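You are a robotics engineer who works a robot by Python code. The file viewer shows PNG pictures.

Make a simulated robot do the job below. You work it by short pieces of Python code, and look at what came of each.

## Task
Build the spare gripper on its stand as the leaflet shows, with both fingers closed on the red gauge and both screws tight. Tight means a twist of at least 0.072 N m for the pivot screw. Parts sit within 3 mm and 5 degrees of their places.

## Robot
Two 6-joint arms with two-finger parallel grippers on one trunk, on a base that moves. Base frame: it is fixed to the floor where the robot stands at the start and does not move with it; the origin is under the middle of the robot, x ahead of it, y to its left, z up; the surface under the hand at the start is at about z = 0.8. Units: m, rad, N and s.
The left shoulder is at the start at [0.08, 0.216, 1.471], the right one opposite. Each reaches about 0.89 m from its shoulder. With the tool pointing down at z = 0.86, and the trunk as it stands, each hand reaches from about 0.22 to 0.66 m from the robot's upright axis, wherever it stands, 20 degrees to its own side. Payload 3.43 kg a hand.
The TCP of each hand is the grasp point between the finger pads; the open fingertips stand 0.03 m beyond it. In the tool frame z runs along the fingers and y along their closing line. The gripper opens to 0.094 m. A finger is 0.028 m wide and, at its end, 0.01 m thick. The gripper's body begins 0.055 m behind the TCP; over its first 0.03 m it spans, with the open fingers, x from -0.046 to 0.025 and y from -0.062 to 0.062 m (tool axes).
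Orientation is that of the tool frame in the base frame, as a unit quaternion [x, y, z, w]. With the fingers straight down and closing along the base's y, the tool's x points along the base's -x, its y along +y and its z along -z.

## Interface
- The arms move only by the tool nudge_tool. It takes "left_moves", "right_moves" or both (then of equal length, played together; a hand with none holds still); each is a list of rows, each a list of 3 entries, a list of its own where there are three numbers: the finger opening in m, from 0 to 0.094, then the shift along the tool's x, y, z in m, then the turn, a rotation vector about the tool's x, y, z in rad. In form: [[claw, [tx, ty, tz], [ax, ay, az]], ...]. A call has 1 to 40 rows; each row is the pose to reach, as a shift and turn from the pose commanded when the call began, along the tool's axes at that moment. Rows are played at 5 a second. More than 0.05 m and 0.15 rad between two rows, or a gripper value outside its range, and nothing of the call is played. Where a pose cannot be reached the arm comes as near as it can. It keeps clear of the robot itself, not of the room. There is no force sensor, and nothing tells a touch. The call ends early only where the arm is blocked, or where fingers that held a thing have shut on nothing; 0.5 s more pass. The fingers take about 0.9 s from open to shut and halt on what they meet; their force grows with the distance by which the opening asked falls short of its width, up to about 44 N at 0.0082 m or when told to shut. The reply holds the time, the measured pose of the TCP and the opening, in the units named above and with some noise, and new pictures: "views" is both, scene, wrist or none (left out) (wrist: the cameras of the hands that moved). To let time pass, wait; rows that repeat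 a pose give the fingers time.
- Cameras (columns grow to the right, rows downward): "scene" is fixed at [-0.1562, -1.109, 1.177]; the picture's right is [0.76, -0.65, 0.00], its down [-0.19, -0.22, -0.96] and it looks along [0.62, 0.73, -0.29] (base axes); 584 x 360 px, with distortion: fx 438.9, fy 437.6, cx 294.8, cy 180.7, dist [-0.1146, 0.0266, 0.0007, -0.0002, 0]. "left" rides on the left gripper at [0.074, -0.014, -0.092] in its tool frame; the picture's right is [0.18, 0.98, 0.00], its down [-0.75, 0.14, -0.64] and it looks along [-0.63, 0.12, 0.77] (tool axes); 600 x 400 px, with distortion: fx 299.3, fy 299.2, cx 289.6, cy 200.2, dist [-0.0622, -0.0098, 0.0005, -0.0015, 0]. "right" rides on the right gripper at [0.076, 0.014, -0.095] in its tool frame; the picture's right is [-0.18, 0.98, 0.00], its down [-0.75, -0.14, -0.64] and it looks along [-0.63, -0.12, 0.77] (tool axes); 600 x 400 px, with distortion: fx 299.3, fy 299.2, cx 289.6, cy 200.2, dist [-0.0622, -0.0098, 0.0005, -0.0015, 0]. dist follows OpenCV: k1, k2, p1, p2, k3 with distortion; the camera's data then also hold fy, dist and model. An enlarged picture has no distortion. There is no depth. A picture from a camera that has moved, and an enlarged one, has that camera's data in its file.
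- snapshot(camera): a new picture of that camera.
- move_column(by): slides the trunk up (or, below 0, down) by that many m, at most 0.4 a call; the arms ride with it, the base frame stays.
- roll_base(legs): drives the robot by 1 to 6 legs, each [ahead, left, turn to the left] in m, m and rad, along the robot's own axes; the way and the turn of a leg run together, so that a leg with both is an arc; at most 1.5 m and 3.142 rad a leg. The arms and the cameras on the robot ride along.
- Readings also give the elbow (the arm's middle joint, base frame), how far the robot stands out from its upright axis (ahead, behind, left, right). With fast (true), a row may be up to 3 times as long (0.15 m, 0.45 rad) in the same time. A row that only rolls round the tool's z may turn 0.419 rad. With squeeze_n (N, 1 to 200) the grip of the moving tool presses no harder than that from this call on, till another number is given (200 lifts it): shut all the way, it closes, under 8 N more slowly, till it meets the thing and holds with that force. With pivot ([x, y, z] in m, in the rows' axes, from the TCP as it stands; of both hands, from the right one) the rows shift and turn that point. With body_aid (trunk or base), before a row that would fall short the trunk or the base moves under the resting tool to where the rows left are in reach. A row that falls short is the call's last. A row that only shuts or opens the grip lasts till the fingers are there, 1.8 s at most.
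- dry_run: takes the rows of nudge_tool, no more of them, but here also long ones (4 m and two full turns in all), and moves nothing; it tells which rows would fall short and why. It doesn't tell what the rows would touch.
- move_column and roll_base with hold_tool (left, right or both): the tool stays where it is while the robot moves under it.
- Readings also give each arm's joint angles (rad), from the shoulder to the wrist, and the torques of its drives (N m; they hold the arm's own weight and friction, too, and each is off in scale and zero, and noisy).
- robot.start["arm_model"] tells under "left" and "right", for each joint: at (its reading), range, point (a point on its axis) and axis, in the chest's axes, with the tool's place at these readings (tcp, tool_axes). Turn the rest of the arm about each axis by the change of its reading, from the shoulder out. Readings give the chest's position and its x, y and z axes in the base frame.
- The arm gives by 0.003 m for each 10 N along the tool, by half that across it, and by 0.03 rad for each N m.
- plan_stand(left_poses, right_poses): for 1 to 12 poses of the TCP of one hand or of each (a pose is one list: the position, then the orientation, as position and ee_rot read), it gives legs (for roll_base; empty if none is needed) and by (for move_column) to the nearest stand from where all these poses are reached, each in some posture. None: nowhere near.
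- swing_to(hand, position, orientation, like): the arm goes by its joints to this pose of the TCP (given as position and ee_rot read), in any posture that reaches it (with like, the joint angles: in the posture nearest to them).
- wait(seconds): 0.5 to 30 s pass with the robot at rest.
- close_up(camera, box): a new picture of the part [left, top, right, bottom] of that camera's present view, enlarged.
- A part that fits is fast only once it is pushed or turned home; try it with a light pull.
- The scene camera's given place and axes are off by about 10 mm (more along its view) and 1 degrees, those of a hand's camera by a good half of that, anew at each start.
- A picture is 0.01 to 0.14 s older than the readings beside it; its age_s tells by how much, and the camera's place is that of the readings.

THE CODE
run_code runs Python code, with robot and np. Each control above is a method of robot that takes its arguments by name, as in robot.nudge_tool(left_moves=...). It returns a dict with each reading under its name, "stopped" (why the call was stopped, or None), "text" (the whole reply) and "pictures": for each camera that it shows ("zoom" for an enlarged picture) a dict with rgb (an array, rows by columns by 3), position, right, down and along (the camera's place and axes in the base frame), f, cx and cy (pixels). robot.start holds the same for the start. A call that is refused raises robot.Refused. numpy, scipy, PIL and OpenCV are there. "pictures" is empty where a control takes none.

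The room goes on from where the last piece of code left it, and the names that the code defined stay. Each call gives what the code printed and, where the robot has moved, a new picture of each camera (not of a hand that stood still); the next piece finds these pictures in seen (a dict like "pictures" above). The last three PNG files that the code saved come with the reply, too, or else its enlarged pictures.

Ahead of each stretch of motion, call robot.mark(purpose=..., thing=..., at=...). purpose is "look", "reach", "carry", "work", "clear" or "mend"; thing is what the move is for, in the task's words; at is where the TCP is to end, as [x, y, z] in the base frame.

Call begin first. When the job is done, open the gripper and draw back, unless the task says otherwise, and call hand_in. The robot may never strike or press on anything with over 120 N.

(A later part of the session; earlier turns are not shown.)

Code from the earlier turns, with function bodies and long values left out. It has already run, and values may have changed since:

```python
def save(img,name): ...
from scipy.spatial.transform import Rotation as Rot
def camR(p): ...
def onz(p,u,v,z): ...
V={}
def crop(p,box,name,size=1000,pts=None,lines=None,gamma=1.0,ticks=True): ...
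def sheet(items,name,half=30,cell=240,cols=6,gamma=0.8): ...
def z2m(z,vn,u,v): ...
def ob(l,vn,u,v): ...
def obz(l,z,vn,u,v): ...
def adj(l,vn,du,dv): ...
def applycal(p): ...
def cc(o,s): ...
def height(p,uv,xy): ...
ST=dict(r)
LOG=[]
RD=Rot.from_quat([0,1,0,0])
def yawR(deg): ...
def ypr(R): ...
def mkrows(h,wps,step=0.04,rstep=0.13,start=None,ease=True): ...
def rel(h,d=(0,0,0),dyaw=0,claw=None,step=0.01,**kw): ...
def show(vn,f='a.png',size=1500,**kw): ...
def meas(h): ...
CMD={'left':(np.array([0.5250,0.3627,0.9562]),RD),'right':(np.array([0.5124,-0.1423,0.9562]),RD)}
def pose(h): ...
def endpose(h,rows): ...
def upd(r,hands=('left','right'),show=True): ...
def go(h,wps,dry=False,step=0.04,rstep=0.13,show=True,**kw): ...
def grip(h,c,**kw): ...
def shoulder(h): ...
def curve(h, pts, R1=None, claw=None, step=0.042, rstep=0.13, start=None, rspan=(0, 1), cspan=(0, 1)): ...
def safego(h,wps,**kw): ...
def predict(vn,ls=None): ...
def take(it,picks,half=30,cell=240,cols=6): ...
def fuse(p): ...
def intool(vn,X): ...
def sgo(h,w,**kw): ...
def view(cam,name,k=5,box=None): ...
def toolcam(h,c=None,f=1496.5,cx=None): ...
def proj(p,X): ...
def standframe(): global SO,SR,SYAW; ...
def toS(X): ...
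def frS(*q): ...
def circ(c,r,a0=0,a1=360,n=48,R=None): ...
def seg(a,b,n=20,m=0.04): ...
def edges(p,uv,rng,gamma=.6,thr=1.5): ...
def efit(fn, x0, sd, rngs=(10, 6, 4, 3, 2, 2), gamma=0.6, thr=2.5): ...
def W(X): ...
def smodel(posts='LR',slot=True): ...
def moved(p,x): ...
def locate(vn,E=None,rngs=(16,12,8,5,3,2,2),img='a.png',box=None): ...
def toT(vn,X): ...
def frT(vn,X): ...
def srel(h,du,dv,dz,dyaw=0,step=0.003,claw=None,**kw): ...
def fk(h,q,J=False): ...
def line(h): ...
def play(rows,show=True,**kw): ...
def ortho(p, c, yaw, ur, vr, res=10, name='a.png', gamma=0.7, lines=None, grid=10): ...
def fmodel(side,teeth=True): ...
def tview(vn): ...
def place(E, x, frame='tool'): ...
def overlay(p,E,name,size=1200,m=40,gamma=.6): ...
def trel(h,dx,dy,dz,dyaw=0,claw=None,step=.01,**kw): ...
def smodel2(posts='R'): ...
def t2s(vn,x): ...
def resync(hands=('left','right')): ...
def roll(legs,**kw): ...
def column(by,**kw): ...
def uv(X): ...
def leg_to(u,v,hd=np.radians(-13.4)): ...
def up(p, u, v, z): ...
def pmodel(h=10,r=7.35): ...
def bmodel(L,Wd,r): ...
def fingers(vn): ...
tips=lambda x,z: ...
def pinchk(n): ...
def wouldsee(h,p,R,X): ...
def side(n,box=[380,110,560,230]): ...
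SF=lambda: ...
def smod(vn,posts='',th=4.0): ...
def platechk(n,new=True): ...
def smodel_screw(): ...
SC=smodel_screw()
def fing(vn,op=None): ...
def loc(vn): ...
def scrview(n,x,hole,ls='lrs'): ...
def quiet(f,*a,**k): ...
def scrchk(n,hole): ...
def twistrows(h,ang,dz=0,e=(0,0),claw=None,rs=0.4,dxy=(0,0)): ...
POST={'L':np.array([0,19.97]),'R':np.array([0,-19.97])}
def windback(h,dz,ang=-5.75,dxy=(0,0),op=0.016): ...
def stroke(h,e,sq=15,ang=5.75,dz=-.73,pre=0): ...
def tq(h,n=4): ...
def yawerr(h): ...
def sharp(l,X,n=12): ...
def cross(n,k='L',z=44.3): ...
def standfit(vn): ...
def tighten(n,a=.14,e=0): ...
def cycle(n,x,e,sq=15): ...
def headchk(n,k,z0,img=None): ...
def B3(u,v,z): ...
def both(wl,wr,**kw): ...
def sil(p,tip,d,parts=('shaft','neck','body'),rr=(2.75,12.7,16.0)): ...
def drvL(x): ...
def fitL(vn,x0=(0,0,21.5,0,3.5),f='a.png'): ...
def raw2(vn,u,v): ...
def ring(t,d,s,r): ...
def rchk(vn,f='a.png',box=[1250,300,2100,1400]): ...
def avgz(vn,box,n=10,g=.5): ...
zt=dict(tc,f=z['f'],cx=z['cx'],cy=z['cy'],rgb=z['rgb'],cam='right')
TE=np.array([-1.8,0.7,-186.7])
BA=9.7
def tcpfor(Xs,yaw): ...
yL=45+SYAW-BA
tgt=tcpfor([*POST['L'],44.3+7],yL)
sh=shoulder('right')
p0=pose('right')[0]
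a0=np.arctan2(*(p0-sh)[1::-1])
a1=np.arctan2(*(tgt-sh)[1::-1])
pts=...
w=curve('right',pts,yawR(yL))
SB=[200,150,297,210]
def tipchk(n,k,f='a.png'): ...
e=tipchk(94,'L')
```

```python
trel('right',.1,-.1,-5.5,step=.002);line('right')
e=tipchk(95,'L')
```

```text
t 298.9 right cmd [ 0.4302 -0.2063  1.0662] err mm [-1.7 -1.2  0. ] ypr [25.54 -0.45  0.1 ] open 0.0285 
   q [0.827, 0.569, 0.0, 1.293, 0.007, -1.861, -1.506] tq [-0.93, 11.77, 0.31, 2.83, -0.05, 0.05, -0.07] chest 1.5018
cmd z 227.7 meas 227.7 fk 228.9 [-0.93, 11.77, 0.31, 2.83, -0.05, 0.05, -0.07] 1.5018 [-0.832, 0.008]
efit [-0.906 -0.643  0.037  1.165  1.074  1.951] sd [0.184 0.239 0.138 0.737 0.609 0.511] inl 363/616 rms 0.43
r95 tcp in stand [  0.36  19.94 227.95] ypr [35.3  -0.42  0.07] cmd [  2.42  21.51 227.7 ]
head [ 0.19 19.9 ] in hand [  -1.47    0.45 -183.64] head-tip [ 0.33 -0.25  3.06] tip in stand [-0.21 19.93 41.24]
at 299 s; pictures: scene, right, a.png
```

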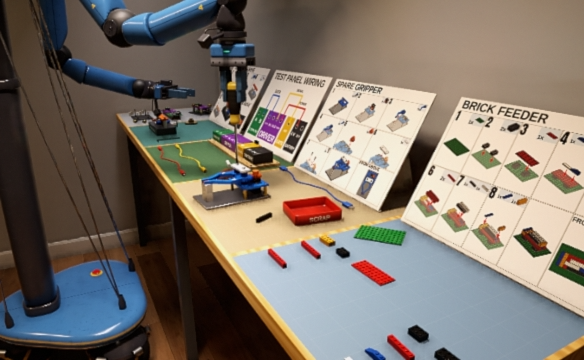

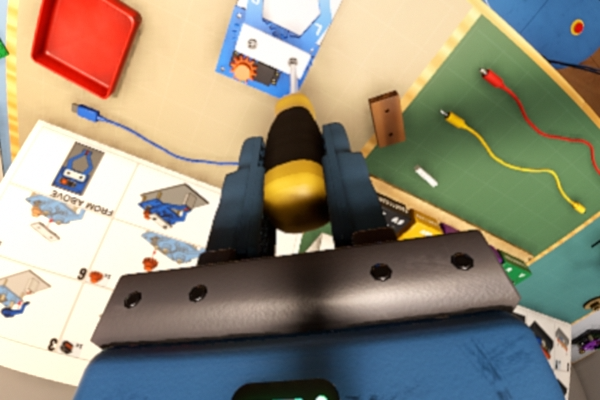

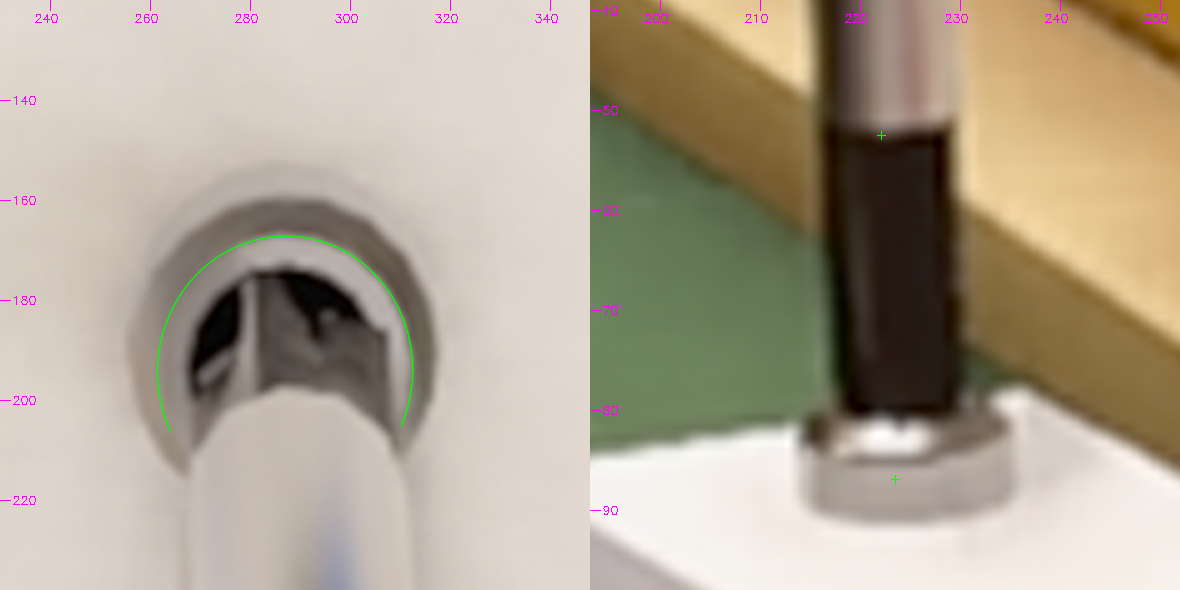

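```python
idle=np.array([l['right_joint torques'][6] for l in LOG[-150:]]);print('idle',idle.mean(),idle.std())
EC=(-1.55,.5)
def st():
    T=ST['right_joint torques'];print('t',ST['time'],'yaw cmd %.1f meas %.1f'%(ypr(CMD['right'][1])[0],ypr(meas('right')[1])[0]),'q7',ST['right_joint angles'][6],'tq',T,'open',ST['right_opening'])
    return T[6]
play({'right':twistrows('right',.05,-3.5,EC,rs=.025)},show=False);t=st()
for i in range(7):
    if t>.045:
        T=tq('right',3);t=T[:,6].mean()
        if t>.05:break
    play({'right':twistrows('right',.03,0,EC)},show=False);t=st()
e=tipchk(96,'L')
```

```text
idle -0.0314 0.024331872102244825
t 299.8 yaw cmd 22.8 meas 22.7 q7 -1.456 tq [0.09, 9.75, 0.34, 0.8, -0.08, 0.27, -0.06] open 0.0285
t 300.3 yaw cmd 21.1 meas 21.3 q7 -1.431 tq [-1.14, 9.64, 0.26, 1.18, -0.08, 0.5, 0.06] open 0.0285
roll torque [ 0.06  0.02 -0.02  0.  ] mean 0.015 q [-1.431, -1.431, -1.431, -1.431]
t 302.2 yaw cmd 19.4 meas 19.7 q7 -1.4 tq [-1.51, 9.73, 0.03, 0.93, -0.14, 0.5, 0.13] open 0.0285
roll torque [0.13 0.17 0.17 0.14] mean 0.153 q [-1.4, -1.4, -1.4, -1.4]
efit [-0.95  -1.302  0.1    0.909  1.054  1.98 ] sd [0.189 0.228 0.146 0.709 0.63  0.491] inl 360/616 rms 0.40
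r96 tcp in stand [  0.77  19.65 228.06] ypr [29.28 -0.37  0.07] cmd [  2.46  21.34 224.2 ]
head [ 0.18 19.87] in hand [  -1.6     0.65 -183.75] head-tip [ 0.2  -0.05  2.95] tip in stand [ 0.   19.82 41.35]
at 304 s; pictures: scene, right, a.png
```

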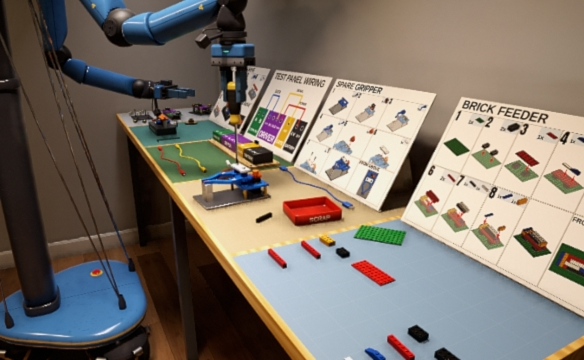

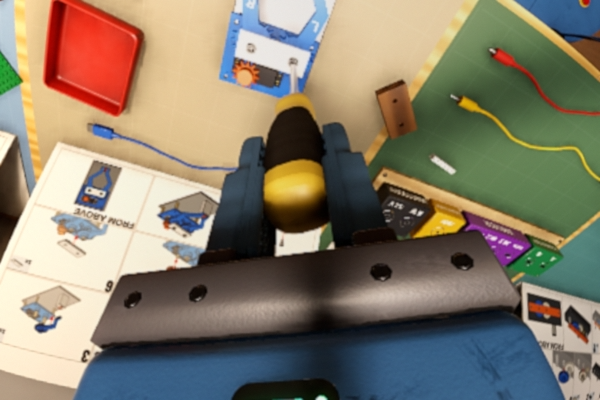

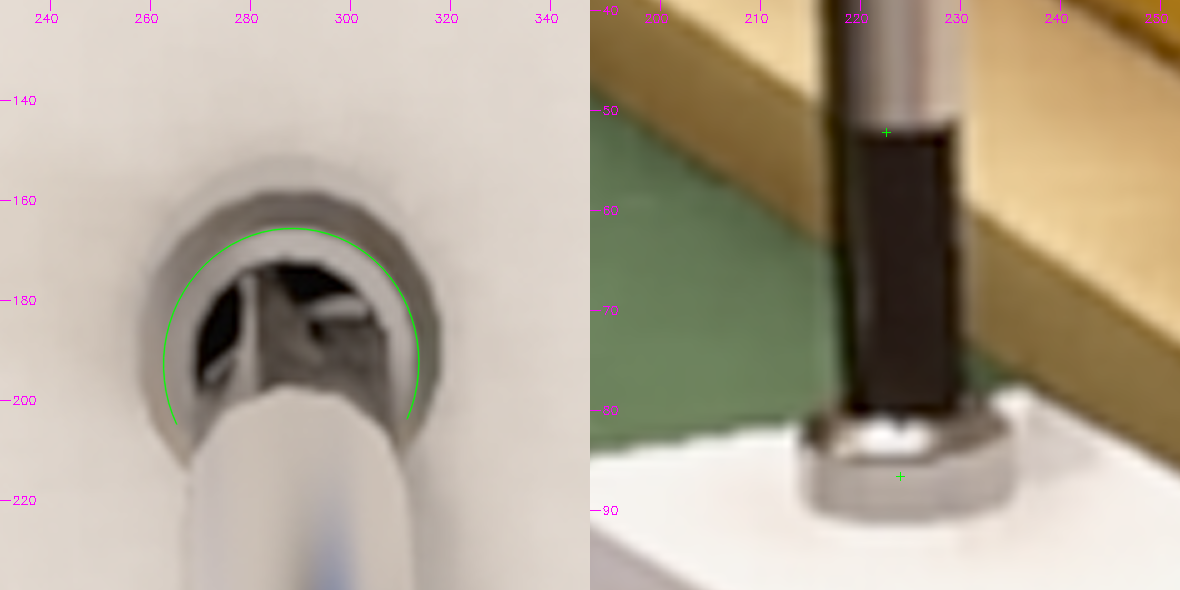

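```python
for h in('right','left'):
    q=np.array([l[h+'_joint angles'][6] for l in LOG]);T=np.array([l[h+'_joint torques'][6] for l in LOG]);tt=np.array([l['time'] for l in LOG])
    idx=np.where(abs(np.diff(q))>.012)[0]+1
    print(h)
    for a,b in zip(idx,list(idx[1:])+[len(q)]):
        if h=='right' or tt[a]>150: print('  t %.0f dq %+.3f n %d mean %.3f first %s'%(tt[a],q[a]-q[a-1],b-a,T[a:b].mean(),T[a:a+4] if b-a>3 else T[a:b]))
save(np.zeros((8,8,3),np.uint8),'a.png')
```

```text
right
  t 7 dq -2.837 n 3 mean -0.023 first [ 0.03 -0.03 -0.07]
  t 13 dq +2.771 n 11 mean -0.075 first [-0.09 -0.06 -0.15 -0.12]
  t 26 dq +0.021 n 13 mean -0.035 first [-0.08 -0.01 -0.03 -0.03]
  t 53 dq +2.411 n 3 mean -0.033 first [-0.08 -0.02  0.  ]
  t 60 dq -0.384 n 2 mean -0.075 first [-0.1  -0.05]
  t 62 dq +0.019 n 2 mean -0.015 first [ 0.01 -0.04]
  t 66 dq -0.489 n 3 mean -0.057 first [-0.07 -0.05 -0.05]
  t 72 dq +0.513 n 1 mean 0.000 first [0.]
  t 73 dq -0.066 n 2 mean -0.090 first [-0.08 -0.1 ]
  t 78 dq -1.785 n 7 mean -0.031 first [-0.04 -0.05 -0.05 -0.03]
  t 89 dq -0.270 n 10 mean -0.027 first [ 0.04 -0.05 -0.03 -0.02]
  t 101 dq -1.335 n 107 mean -0.029 first [-0.06 -0.02 -0.05 -0.08]
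  t 274 dq +0.328 n 7 mean -0.053 first [-0.04 -0.07 -0.07 -0.04]
  t 289 dq +0.646 n 4 mean -0.045 first [-0.1   0.   -0.05 -0.03]
  t 297 dq -1.225 n 3 mean -0.020 first [ 0.03 -0.02 -0.07]
  t 300 dq +0.050 n 1 mean -0.060 first [-0.06]
  t 300 dq +0.025 n 4 mean 0.015 first [ 0.06  0.02 -0.02  0.  ]
  t 302 dq +0.031 n 4 mean 0.153 first [0.13 0.17 0.17 0.14]
left
  t 151 dq -5.753 n 1 mean -0.080 first [-0.08]
  t 155 dq +5.753 n 2 mean -0.055 first [-0.03 -0.08]
  t 160 dq -5.751 n 1 mean -0.010 first [-0.01]
  t 163 dq +5.753 n 7 mean -0.023 first [-0.05 -0.03  0.    0.01]
  t 168 dq -1.571 n 5 mean -0.016 first [-0.13 -0.03  0.03  0.03]
  t 172 dq -1.571 n 5 mean -0.020 first [-0.17  0.1   0.07 -0.01]
  t 175 dq -0.700 n 2 mean -0.025 first [-0.04 -0.01]
  t 176 dq -0.145 n 1 mean -0.160 first [-0.16]
  t 176 dq -0.136 n 1 mean -0.180 first [-0.18]
  t 176 dq -0.139 n 1 mean -0.120 first [-0.12]
  t 177 dq -0.136 n 1 mean -0.090 first [-0.09]
  t 178 dq -0.145 n 2 mean -0.070 first [-0.08 -0.06]
  t 179 dq -0.096 n 1 mean -0.200 first [-0.2]
  t 180 dq -0.103 n 1 mean -0.120 first [-0.12]
  t 180 dq -0.096 n 1 mean -0.140 first [-0.14]
  t 181 dq -0.099 n 1 mean -0.170 first [-0.17]
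  t 181 dq -0.098 n 1 mean -0.170 first [-0.17]
  t 182 dq -0.105 n 2 mean 0.010 first [0.   0.02]
  t 184 dq -0.108 n 1 mean -0.110 first [-0.11]
  t 184 dq -0.114 n 1 mean -0.130 first [-0.13]
  t 185 dq -0.108 n 1 mean -0.160 first [-0.16]
  t 186 dq -0.105 n 1 mean -0.120 first [-0.12]
  t 186 dq -0.115 n 6 mean -0.058 first [-0.11 -0.15 -0.02 -0.03]
  t 190 dq +0.108 n 1 mean -0.010 first [-0.01]
  t 191 dq +0.112 n 1 mean -0.010 first [-0.01]
  t 192 dq +0.110 n 1 mean -0.060 first [-0.06]
  t 192 dq +0.111 n 1 mean -0.050 first [-0.05]
  t 193 dq +0.107 n 1 mean -0.070 first [-0.07]
  t 193 dq +0.115 n 1 mean -0.030 first [-0.03]
  t 194 dq +0.108 n 1 mean -0.050 first [-0.05]
  t 194 dq +0.108 n 2 mean 0.000 first [ 0.02 -0.02]
  t 196 dq -0.216 n 1 mean -0.060 first [-0.06]
  t 197 dq -0.220 n 1 mean -0.110 first [-0.11]
  t 197 dq -0.222 n 1 mean -0.050 first [-0.05]
  t 198 dq -0.219 n 5 mean -0.078 first [-0.17 -0.07 -0.07 -0.07]
  t 207 dq +2.463 n 2 mean -0.025 first [ 0.   -0.05]
  t 215 dq +3.226 n 3 mean -0.043 first [-0.09  0.   -0.04]
  t 221 dq -5.749 n 1 mean -0.050 first [-0.05]
  t 226 dq +5.758 n 1 mean -0.110 first [-0.11]
  t 231 dq -5.753 n 1 mean 0.050 first [0.05]
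  t 235 dq +5.751 n 1 mean -0.040 first [-0.04]
  t 240 dq -5.756 n 1 mean -0.060 first [-0.06]
  t 244 dq +5.756 n 1 mean -0.070 first [-0.07]
  t 248 dq -5.753 n 1 mean 0.070 first [0.07]
  t 252 dq +5.751 n 1 mean 0.020 first [0.02]
  t 257 dq -5.746 n 1 mean -0.110 first [-0.11]
  t 261 dq +5.751 n 2 mean -0.015 first [-0.02 -0.01]
  t 263 dq -0.597 n 1 mean 0.030 first [0.03]
  t 264 dq -0.602 n 1 mean 0.040 first [0.04]
  t 265 dq -0.604 n 1 mean -0.050 first [-0.05]
  t 266 dq -0.600 n 1 mean -0.020 first [-0.02]
  t 267 dq -0.597 n 1 mean -0.020 first [-0.02]
  t 267 dq -0.597 n 1 mean -0.070 first [-0.07]
  t 268 dq -0.604 n 2 mean 0.000 first [-0.01  0.01]
  t 274 dq +1.333 n 3 mean -0.040 first [-0.02 -0.05 -0.05]
  t 280 dq +1.494 n 4 mean -0.048 first [-0.07 -0.06 -0.07  0.01]
  t 289 dq -3.510 n 3 mean 0.013 first [-0.01 -0.03  0.08]
  t 293 dq +0.042 n 13 mean -0.025 first [-0.1  -0.07 -0.05 -0.01]
at 304 s; pictures: a.png
```

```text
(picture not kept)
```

```python
zr=avgz('r96',[210,20,300,80],10,.6)
im=ortho(zr,W(np.array([*POST['R'],42.0])),SYAW,(-6,6),(-6,6),50,'b.png',1,grid=100,lines=[W(np.array([[6*np.cos(a)*s,-19.97+6*np.sin(a)*s,42.] for s in(.6,1)])) for a in np.radians([10,100,190,280])])
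TE=np.array([-1.58,.55,-186.7]);yR=10+SYAW-BA
tgt=tcpfor([.15+.47,-19.97+1.15,44.3+1.5+1.26],yR)
p,R=pose('right');y0=ypr(R)[0]
robot.mark(purpose='work',thing='right pivot screw',at=(tgt-[0,0,.009]).tolist())
up1=(p+[0,0,.003],yawR(y0-2.3),None,.04);up2=(p+[0,0,.011],yawR(y0-2.3),None,.04)
up1=(up1[0],yawR(y0+2.3),None,.04);up2=(up2[0],yawR(y0+2.3),None,.04)
w=[up1,up2]+curve('right',[p+[0,0,.018],tgt+[0,0,.008],tgt],yawR(yR),start=up2[:2],step=.01,rspan=(.12,.9))
print(len(w));sgo('right',w)
e=tipchk(97,'R')
```

```text
9
t 305.9 right cmd [ 0.4232 -0.2465  1.0722] err mm [-1.  -1.7 -1.7] ypr [-9.29 -0.01  0.11] open 0.0285 
   q [0.871, 0.679, 0.0, 1.114, 0.003, -1.794, -0.944] tq [-1.4, 14.75, 0.1, 3.77, -0.02, 0.06, -0.09] chest 1.5021
efit [-0.889 -1.049 -0.124  1.225  1.137  0.351] sd [0.189 0.245 0.149 0.763 0.605 0.489] inl 380/616 rms 0.44
r97 tcp in stand [  0.75 -21.61 231.96] ypr [ 0.57 -0.03  0.21] cmd [  2.2  -19.36 233.76]
head [  0.01 -20.05] in hand [  -0.7     0.89 -187.66] head-tip [ 0.88  0.34 -0.96] tip in stand [ -0.87 -20.4   45.26]
at 306 s; pictures: scene, right, b.png, a.png
```

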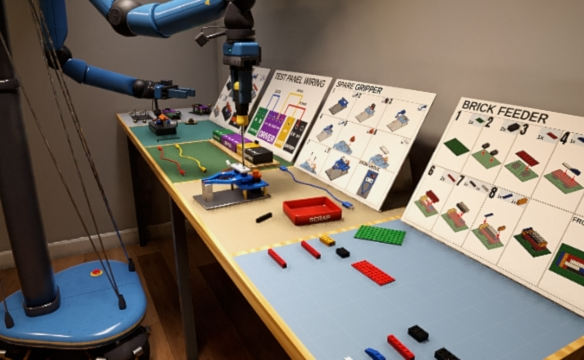

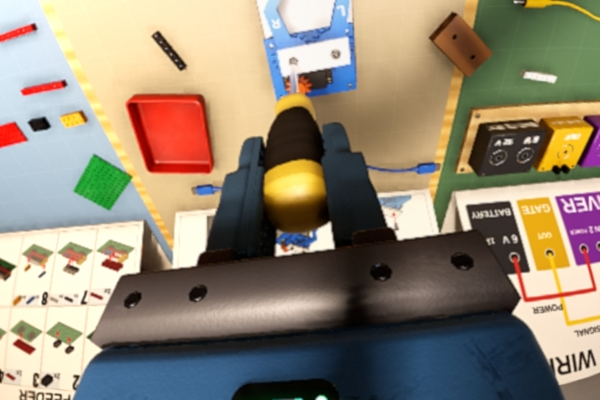

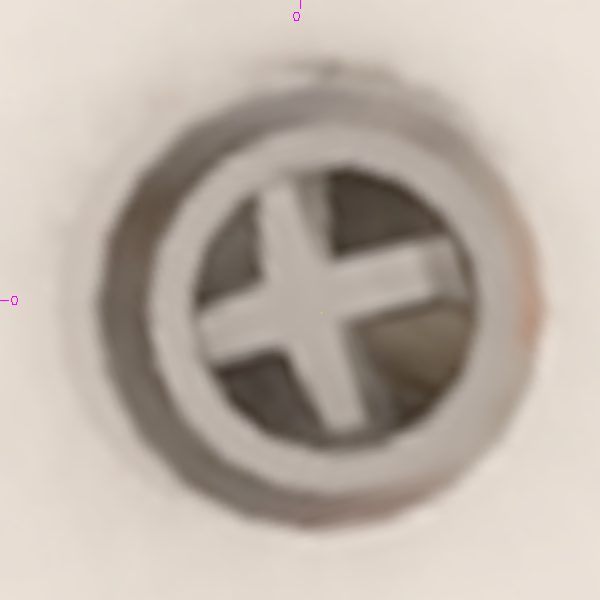

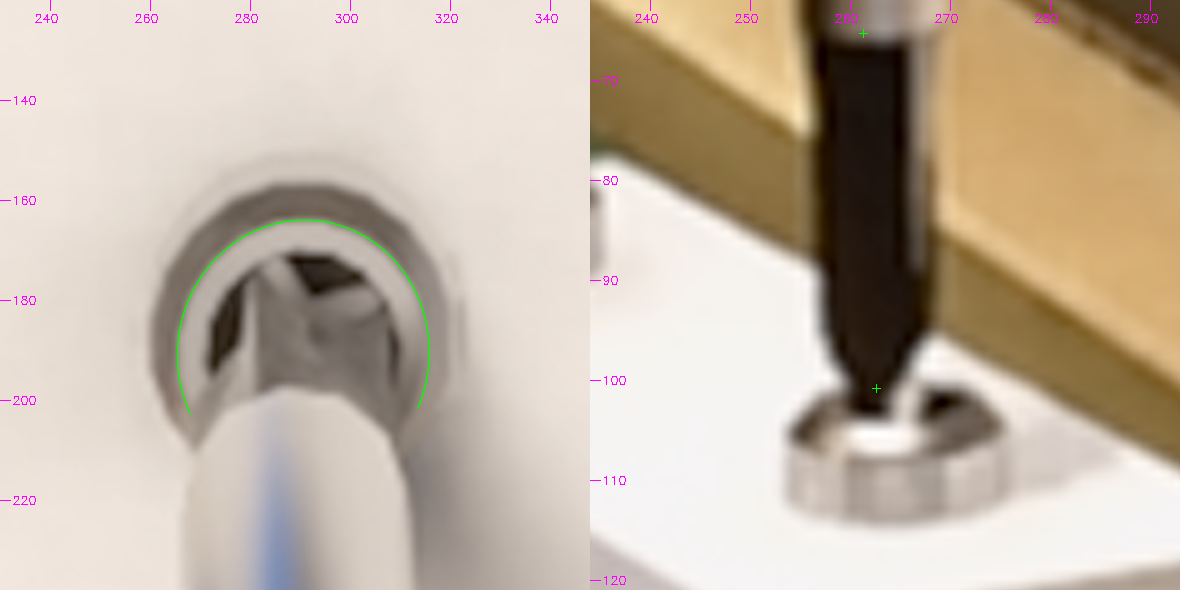

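```python
p,R=pose('right');y0=ypr(R)[0];d=(R*RD.inv()).apply([.00085,.0004,0])
sgo('right',[(p+d-[0,0,.001],yawR(y0+4)),(p+d-[0,0,.0055],yawR(y0+4),None,.002)]);line('right')
e=tipchk(98,'R')
```

```text
t 307.3 right cmd [ 0.4241 -0.2463  1.0667] err mm [-1.2 -1.5  0.4] ypr [-5.62 -0.12  0.11] open 0.0285 
   q [0.869, 0.677, 0.0, 1.103, 0.003, -1.78, -1.004] tq [-1.6, 13.06, 0.04, 2.29, -0.06, 0.21, 0.03] chest 1.5016
cmd z 228.3 meas 228.6 fk 228.8 [-1.6, 13.06, 0.04, 2.29, -0.06, 0.21, 0.03] 1.5016 [-0.832, 0.008]
efit [-0.98  -1.205 -0.269  1.542  1.01   1.085] sd [0.188 0.231 0.144 0.723 0.61  0.506] inl 382/616 rms 0.45
r98 tcp in stand [  1.39 -20.99 228.25] ypr [ 4.1  -0.1   0.11] cmd [  3.05 -18.96 228.26]
head [  0.03 -20.08] in hand [  -1.59    0.63 -183.95] head-tip [-0.01  0.08  2.75] tip in stand [  0.05 -20.15  41.55]
at 307 s; pictures: scene, right, a.png
```

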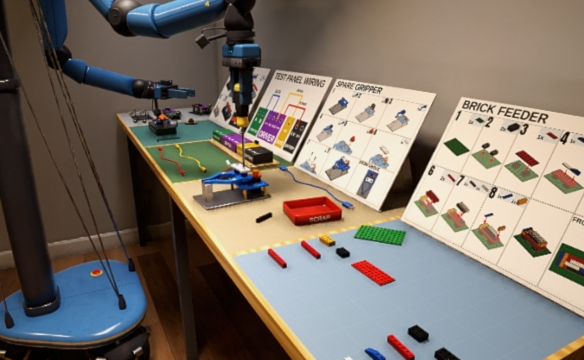

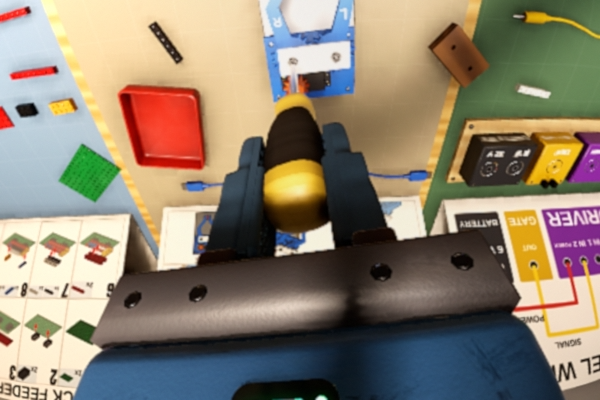

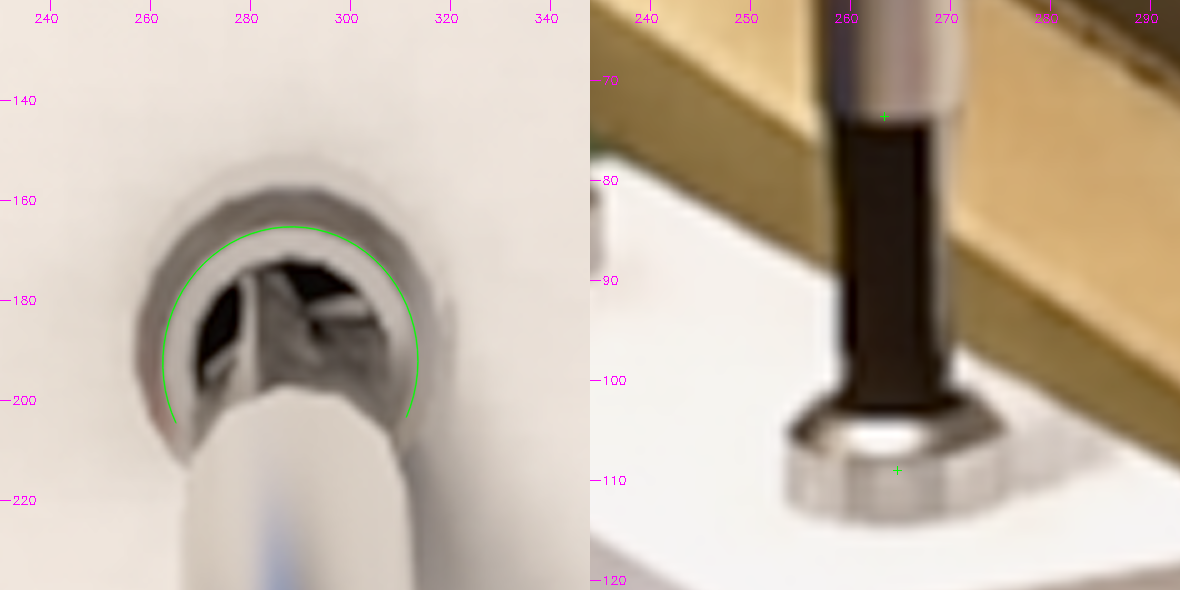

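```python
play({'right':twistrows('right',.03,-3.5,EC,rs=.015)},show=False);t=st()
for i in range(8):
    if t>.07:
        T=tq('right',3);t=T[:,6].mean()
        if t>.085:break
    play({'right':twistrows('right',.025,0,EC)},show=False);t=st()
e=tipchk(99,'R')
```

```text
t 307.9 yaw cmd -7.1 meas -6.8 q7 -0.984 tq [-1.62, 11.76, 0.05, 1.56, -0.06, 0.58, 0.04] open 0.0285
t 308.4 yaw cmd -8.5 meas -8.0 q7 -0.96 tq [-1.48, 11.34, -0.06, 1.59, -0.07, 0.69, 0.16] open 0.0285
roll torque [0.16 0.11 0.03 0.07] mean 0.093 q [-0.96, -0.958, -0.958, -0.958]
efit [-0.556 -1.509  0.561  1.137  1.271  0.544] sd [0.186 0.217 0.14  0.686 0.608 0.459] inl 377/616 rms 0.39
r99 tcp in stand [  1.82 -20.76 228.1 ] ypr [1.6  0.04 0.04] cmd [  3.03 -19.04 224.76]
head [  0.04 -20.06] in hand [  -1.61    0.64 -183.8 ] head-tip [-0.03  0.09  2.9 ] tip in stand [  0.07 -20.14  41.4 ]
at 310 s; pictures: scene, a.png
```

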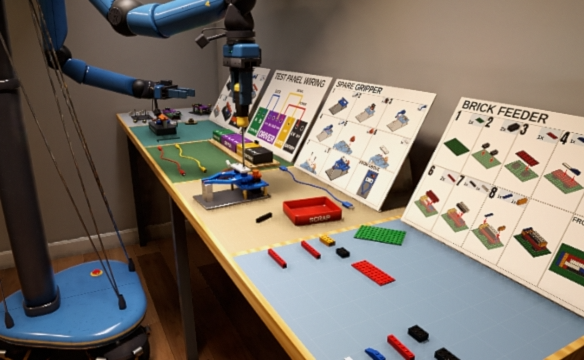

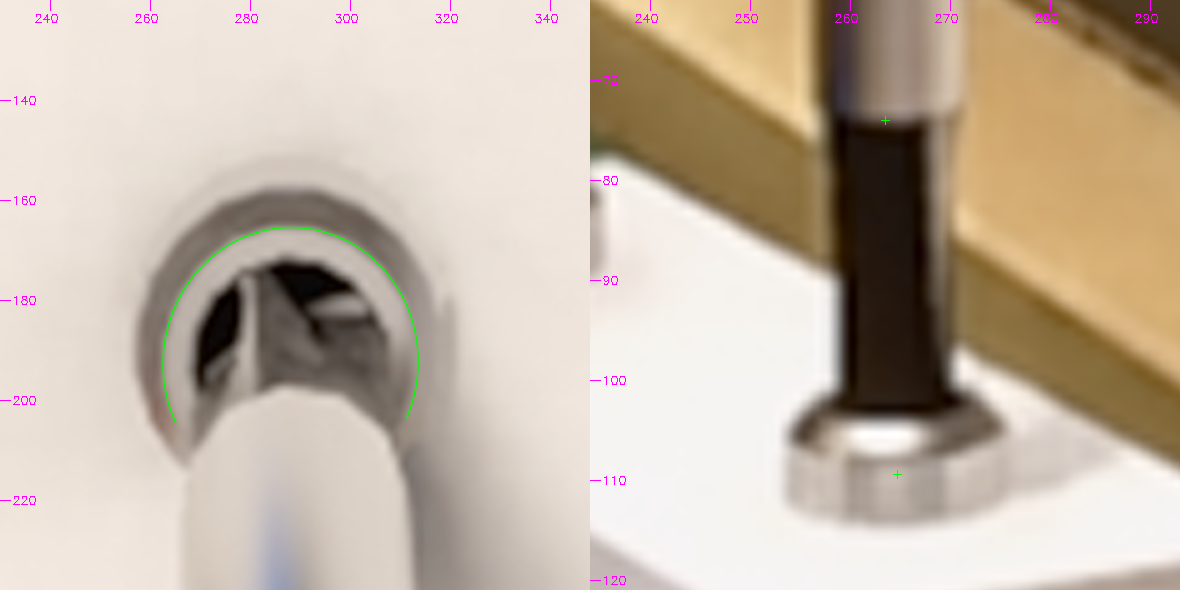

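```python
play({'right':twistrows('right',.02,0,EC)},show=False);t=st();T=tq('right',3)
e=tipchk(100,'R')
```

```text
t 310.3 yaw cmd -9.6 meas -9.3 q7 -0.937 tq [-1.15, 11.22, 0.1, 1.77, -0.04, 0.48, 0.22] open 0.0285
roll torque [0.22 0.17 0.07 0.08] mean 0.135 q [-0.937, -0.935, -0.934, -0.934]
efit [-0.46  -0.134  0.611  0.498  1.295  1.582] sd [0.198 0.242 0.147 0.759 0.644 0.518] inl 347/616 rms 0.46
r100 tcp in stand [  1.86 -20.24 228.24] ypr [ 0.13  0.1  -0.13] cmd [  3.02 -19.07 224.76]
head [  0.01 -20.08] in hand [  -1.59    0.64 -183.94] head-tip [-0.01  0.09  2.76] tip in stand [  0.02 -20.17  41.54]
at 312 s; pictures: scene, a.png
```

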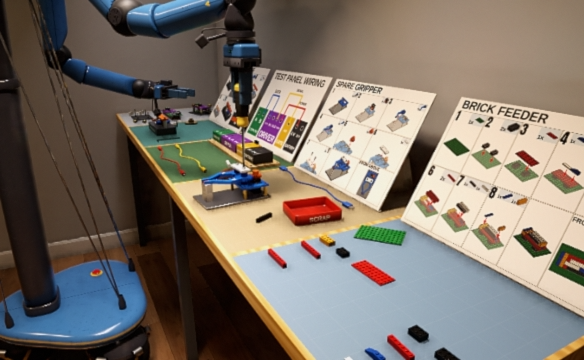

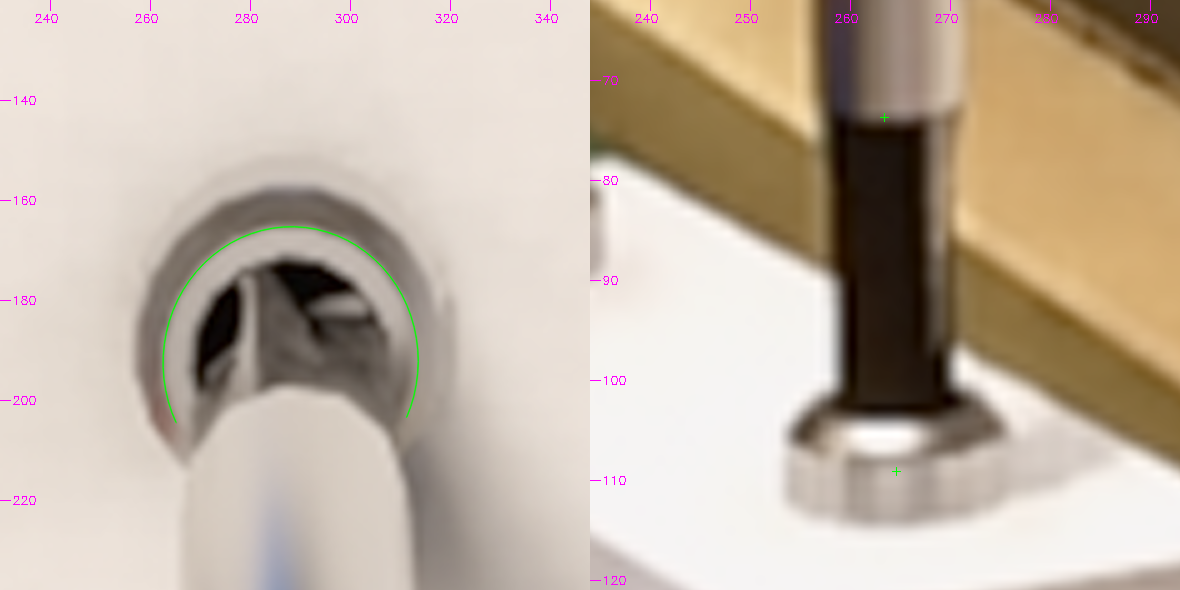

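```python
ims=[];ims2=[]
for n in(95,96,98,99,100):
    z=V['r%d'%n]['z'];a=crop(z,[255,155,321,221],None,300,ticks=False).astype(float);a=((a-40)/(210-40)*255).clip(0,255).astype(np.uint8);ims.append(a[:298,:298])
    k='L' if n<97 else 'R';zs=V['s%d'%n]['z'];u,v=proj(zs,W(np.array([*POST[k],44.3])))[0]
    b=crop(zs,[u-13,v-8,u+15,v+14],None,300,ticks=False).astype(float);b=((b-130)/(230-130)*255).clip(0,255).astype(np.uint8);ims2.append(b[:230,:298])
save(np.vstack([np.hstack(ims),np.hstack(ims2)]),'a.png')
hs=[crop(tview('r%d'%n),[1500,550,1850,1100],None,460,ticks=False,gamma=.7)[:458,:290] for n in(95,96,98,99,100)]
save(np.hstack(hs),'b.png')
for n in(93,96,98,100): standfit('s%d'%n)
```

```text
efit [ 0.316 -0.14   0.493 -0.01  -0.094  0.291] sd [0.155 0.273 0.117 0.094 0.098 0.074] inl 181/240 rms 0.41
efit [ 0.315 -0.136  0.504 -0.004 -0.079  0.299] sd [0.155 0.273 0.118 0.094 0.098 0.08 ] inl 177/240 rms 0.41
efit [ 0.224 -0.081  0.574  0.004 -0.046  0.404] sd [0.157 0.274 0.117 0.094 0.107 0.076] inl 181/240 rms 0.42
efit [ 0.237 -0.087  0.556  0.004 -0.048  0.38 ] sd [0.157 0.274 0.118 0.094 0.106 0.078] inl 181/240 rms 0.44
at 312 s; pictures: a.png, b.png
```

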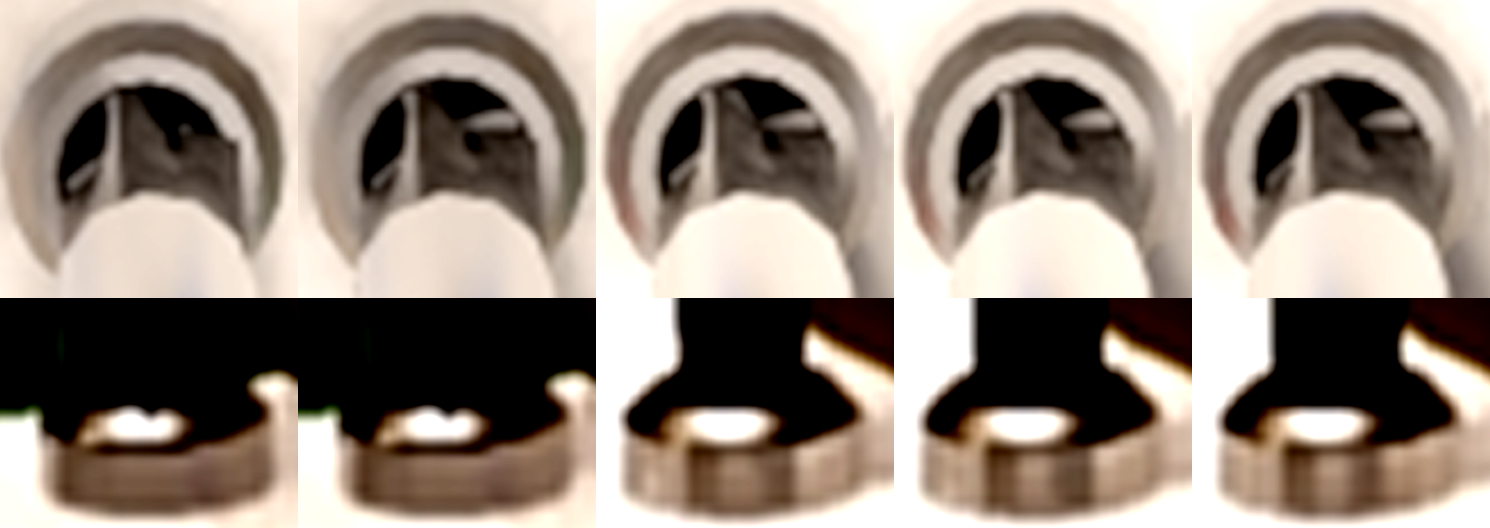

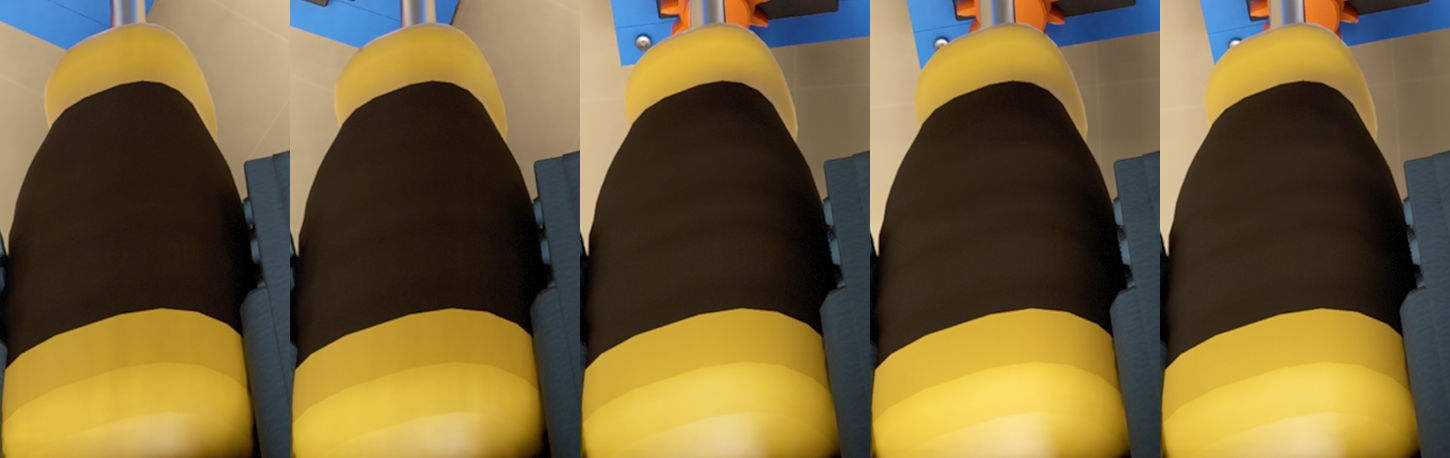

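```python
for i in range(3):
    play({'right':twistrows('right',.025,0,EC)},show=False);t=st();T=tq('right',4)
    if T[2:,6].mean()>.13 or T[:2,6].mean()>.3:break
e=tipchk(101,'R')
```

```text
t 312.2 yaw cmd -11.1 meas -10.7 q7 -0.916 tq [-1.43, 11.47, 0.03, 1.6, 0.21, 0.3, 0.23] open 0.0285
roll torque [0.23 0.14 0.1  0.11 0.09] mean 0.134 q [-0.916, -0.911, -0.911, -0.909, -0.909]
t 314.7 yaw cmd -12.5 meas -12.1 q7 -0.89 tq [-1.23, 11.17, 0.11, 1.88, -0.07, 0.51, 0.23] open 0.0285
roll torque [0.23 0.17 0.11 0.11 0.12] mean 0.148 q [-0.89, -0.888, -0.888, -0.887, -0.887]
t 317.3 yaw cmd -13.9 meas -13.7 q7 -0.862 tq [-1.11, 10.57, 0.05, 1.82, -0.06, 0.62, 0.26] open 0.0285
roll torque [0.26 0.17 0.12 0.14 0.09] mean 0.156 q [-0.862, -0.859, -0.859, -0.859, -0.859]
efit [-0.956 -0.663  0.941  1.447  1.316  1.635] sd [0.184 0.244 0.139 0.762 0.602 0.486] inl 381/616 rms 0.43
r101 tcp in stand [  1.76 -20.46 228.37] ypr [-4.14  0.06 -0.09] cmd [  2.98 -19.19 224.76]
head [  0.04 -20.02] in hand [  -1.63    0.64 -184.07] head-tip [-0.05  0.09  2.63] tip in stand [  0.09 -20.11  41.67]
at 319 s; pictures: scene, right, a.png
```

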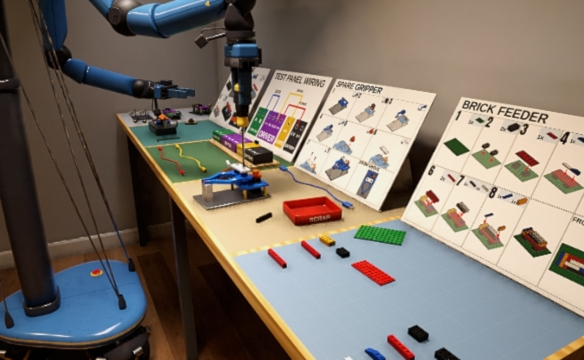

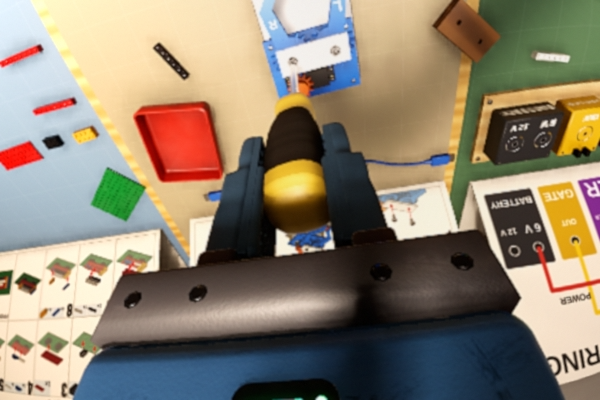

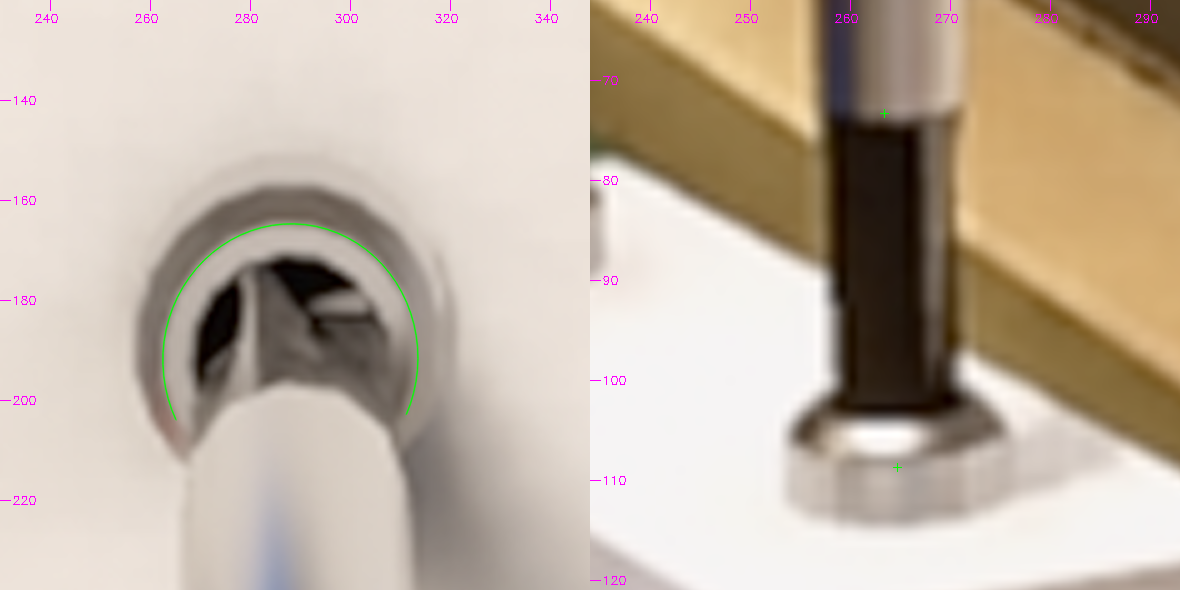

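```python
for vn in('r93','r97','r101'):
    try: fingers(vn)
    except Exception as ex: print(vn,ex)
G=W(np.array([-89,0,21.]));good=[]
for vn,p in V.items():
    if p['cam']=='scene' or not vn[1:].isdigit() or int(vn[1:])<35:continue
    c=(G-p['position'])@camR(p)
    if c[2]<=0:continue
    u,v=proj(p,G)[0];H_,W_=p['rgb'].shape[:2]
    if 30<u<W_-30 and 30<v<H_-30 and p['rgb'][int(v),int(u)].max()>0: good.append(vn);print(vn,p['st']['time'],'dist',np.linalg.norm(c).round(3),'cam in stand',toS(p['position']).round(0),'Rv' in p)
ims=[]
for vn in good[-6:]:
    p=V[vn];u,v=proj(p,G)[0];ims.append(crop(p,[u-220,v-220,u+220,v+220],None,500,ticks=False,gamma=.7)[:496,:496])
while len(ims)<6: ims.append(ims[-1]*0)
save(np.vstack([np.hstack(ims[:3]),np.hstack(ims[3:])]),'a.png')
zs=avgz('s101',[170,160,267,220],16,.7);u,v=proj(zs,G)[0];crop(zs,[u-50,v-35,u+50,v+45],'b.png',1000)
```

```text
efit [  0.091  19.637  20.823 179.45   -0.097  -0.089] sd [0.056 0.046 0.244 0.068 0.26  0.268] inl 143/314 rms 0.37
efit [ -0.117 -20.082  20.935 179.735   0.007   0.073] sd [0.076 0.033 0.284 0.077 0.275 0.265] inl 108/314 rms 0.51
efit [  0.047  19.603  20.882 179.444  -0.009  -0.051] sd [0.08  0.045 0.277 0.075 0.261 0.271] inl 116/314 rms 0.42
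efit [ -0.126 -20.143  20.967 179.647  -0.07    0.054] sd [0.064 0.04  0.248 0.069 0.267 0.27 ] inl 132/314 rms 0.40
efit [  0.029  19.603  20.898 179.411  -0.018  -0.021] sd [0.078 0.039 0.277 0.069 0.264 0.269] inl 118/314 rms 0.40
efit [ -0.138 -20.14   20.969 179.646  -0.087   0.061] sd [0.062 0.041 0.245 0.071 0.261 0.265] inl 134/314 rms 0.40
r38 101.2 dist 0.328 cam in stand [ -18. -295.  148.] True
l39 103.7 dist 0.191 cam in stand [-14.  79. 178.] True
l40 104.3 dist 0.19 cam in stand [-14.  80. 176.] True
l41 105.5 dist 0.185 cam in stand [-15.  80. 171.] True
r42 110.6 dist 0.327 cam in stand [ -19. -293.  148.] False
l45 118.2 dist 0.228 cam in stand [ 53. -46. 193.] True
r45 118.2 dist 0.328 cam in stand [ -19. -295.  148.] True
l46 119.4 dist 0.223 cam in stand [ 53. -44. 188.] True
r46 119.4 dist 0.327 cam in stand [ -19. -294.  147.] True
l47 121.2 dist 0.218 cam in stand [ 54. -44. 180.] True
r47 121.2 dist 0.327 cam in stand [ -19. -294.  147.] True
l48 124.8 dist 0.231 cam in stand [ 79.  -9. 179.] True
r48 124.8 dist 0.327 cam in stand [ -19. -294.  147.] True
l49 128.9 dist 0.219 cam in stand [ 54. -44. 182.] True
l50 137.5 dist 0.218 cam in stand [ 53. -45. 180.] True
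l51 146.3 dist 0.218 cam in stand [ 54. -43. 180.] True
l52 154.9 dist 0.217 cam in stand [ 53. -43. 179.] True
l53 163.4 dist 0.217 cam in stand [ 52. -43. 180.] True
l54 173.8 dist 0.182 cam in stand [-53.  83. 179.] True
l55 174.6 dist 0.208 cam in stand [  0. 102. 179.] True
l56 177.6 dist 0.228 cam in stand [ 54.  83. 178.] True
l58 186.1 dist 0.231 cam in stand [ 80.  -3. 179.] True
l59 186.6 dist 0.231 cam in stand [ 80.  -4. 179.] True
l60 187.1 dist 0.231 cam in stand [ 80.  -4. 179.] True
l61 187.5 dist 0.232 cam in stand [ 80.  -4. 180.] True
r61 187.5 dist 0.325 cam in stand [ -18. -292.  145.] True
l63 197.9 dist 0.232 cam in stand [ 81.  -3. 179.] True
l64 198.6 dist 0.231 cam in stand [ 80.  -4. 179.] True
l65 199.1 dist 0.231 cam in stand [ 79.  -3. 180.] True
l66 199.7 dist 0.231 cam in stand [ 79.  -3. 180.] True
l69 215.2 dist 0.235 cam in stand [ 48. -86. 191.] True
r69 215.2 dist 0.328 cam in stand [ -20. -294.  147.] True
l70 215.6 dist 0.234 cam in stand [ 50. -87. 188.] True
r70 215.6 dist 0.328 cam in stand [ -20. -294.  147.] True
l71 217.3 dist 0.229 cam in stand [ 50. -87. 181.] True
r71 217.3 dist 0.327 cam in stand [ -19. -294.  147.] True
l72 225.9 dist 0.228 cam in stand [ 50. -87. 181.] True
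l73 235.0 dist 0.23 cam in stand [ 51. -87. 181.] True
l74 243.8 dist 0.228 cam in stand [ 50. -85. 180.] True
l75 252.1 dist 0.228 cam in stand [ 51. -85. 180.] True
l76 261.1 dist 0.227 cam in stand [ 51. -87. 178.] True
l77 262.1 dist 0.227 cam in stand [ 50. -86. 178.] True
l78 263.3 dist 0.21 cam in stand [   5. -103.  179.] True
l79 264.3 dist 0.188 cam in stand [-43. -91. 178.] True
l83 267.4 dist 0.185 cam in stand [-15.  61. 179.] True
l84 268.4 dist 0.208 cam in stand [ 33.  54. 180.] True
b.png origin 172 83 scale 10.0
at 319 s; pictures: a.png, b.png
```

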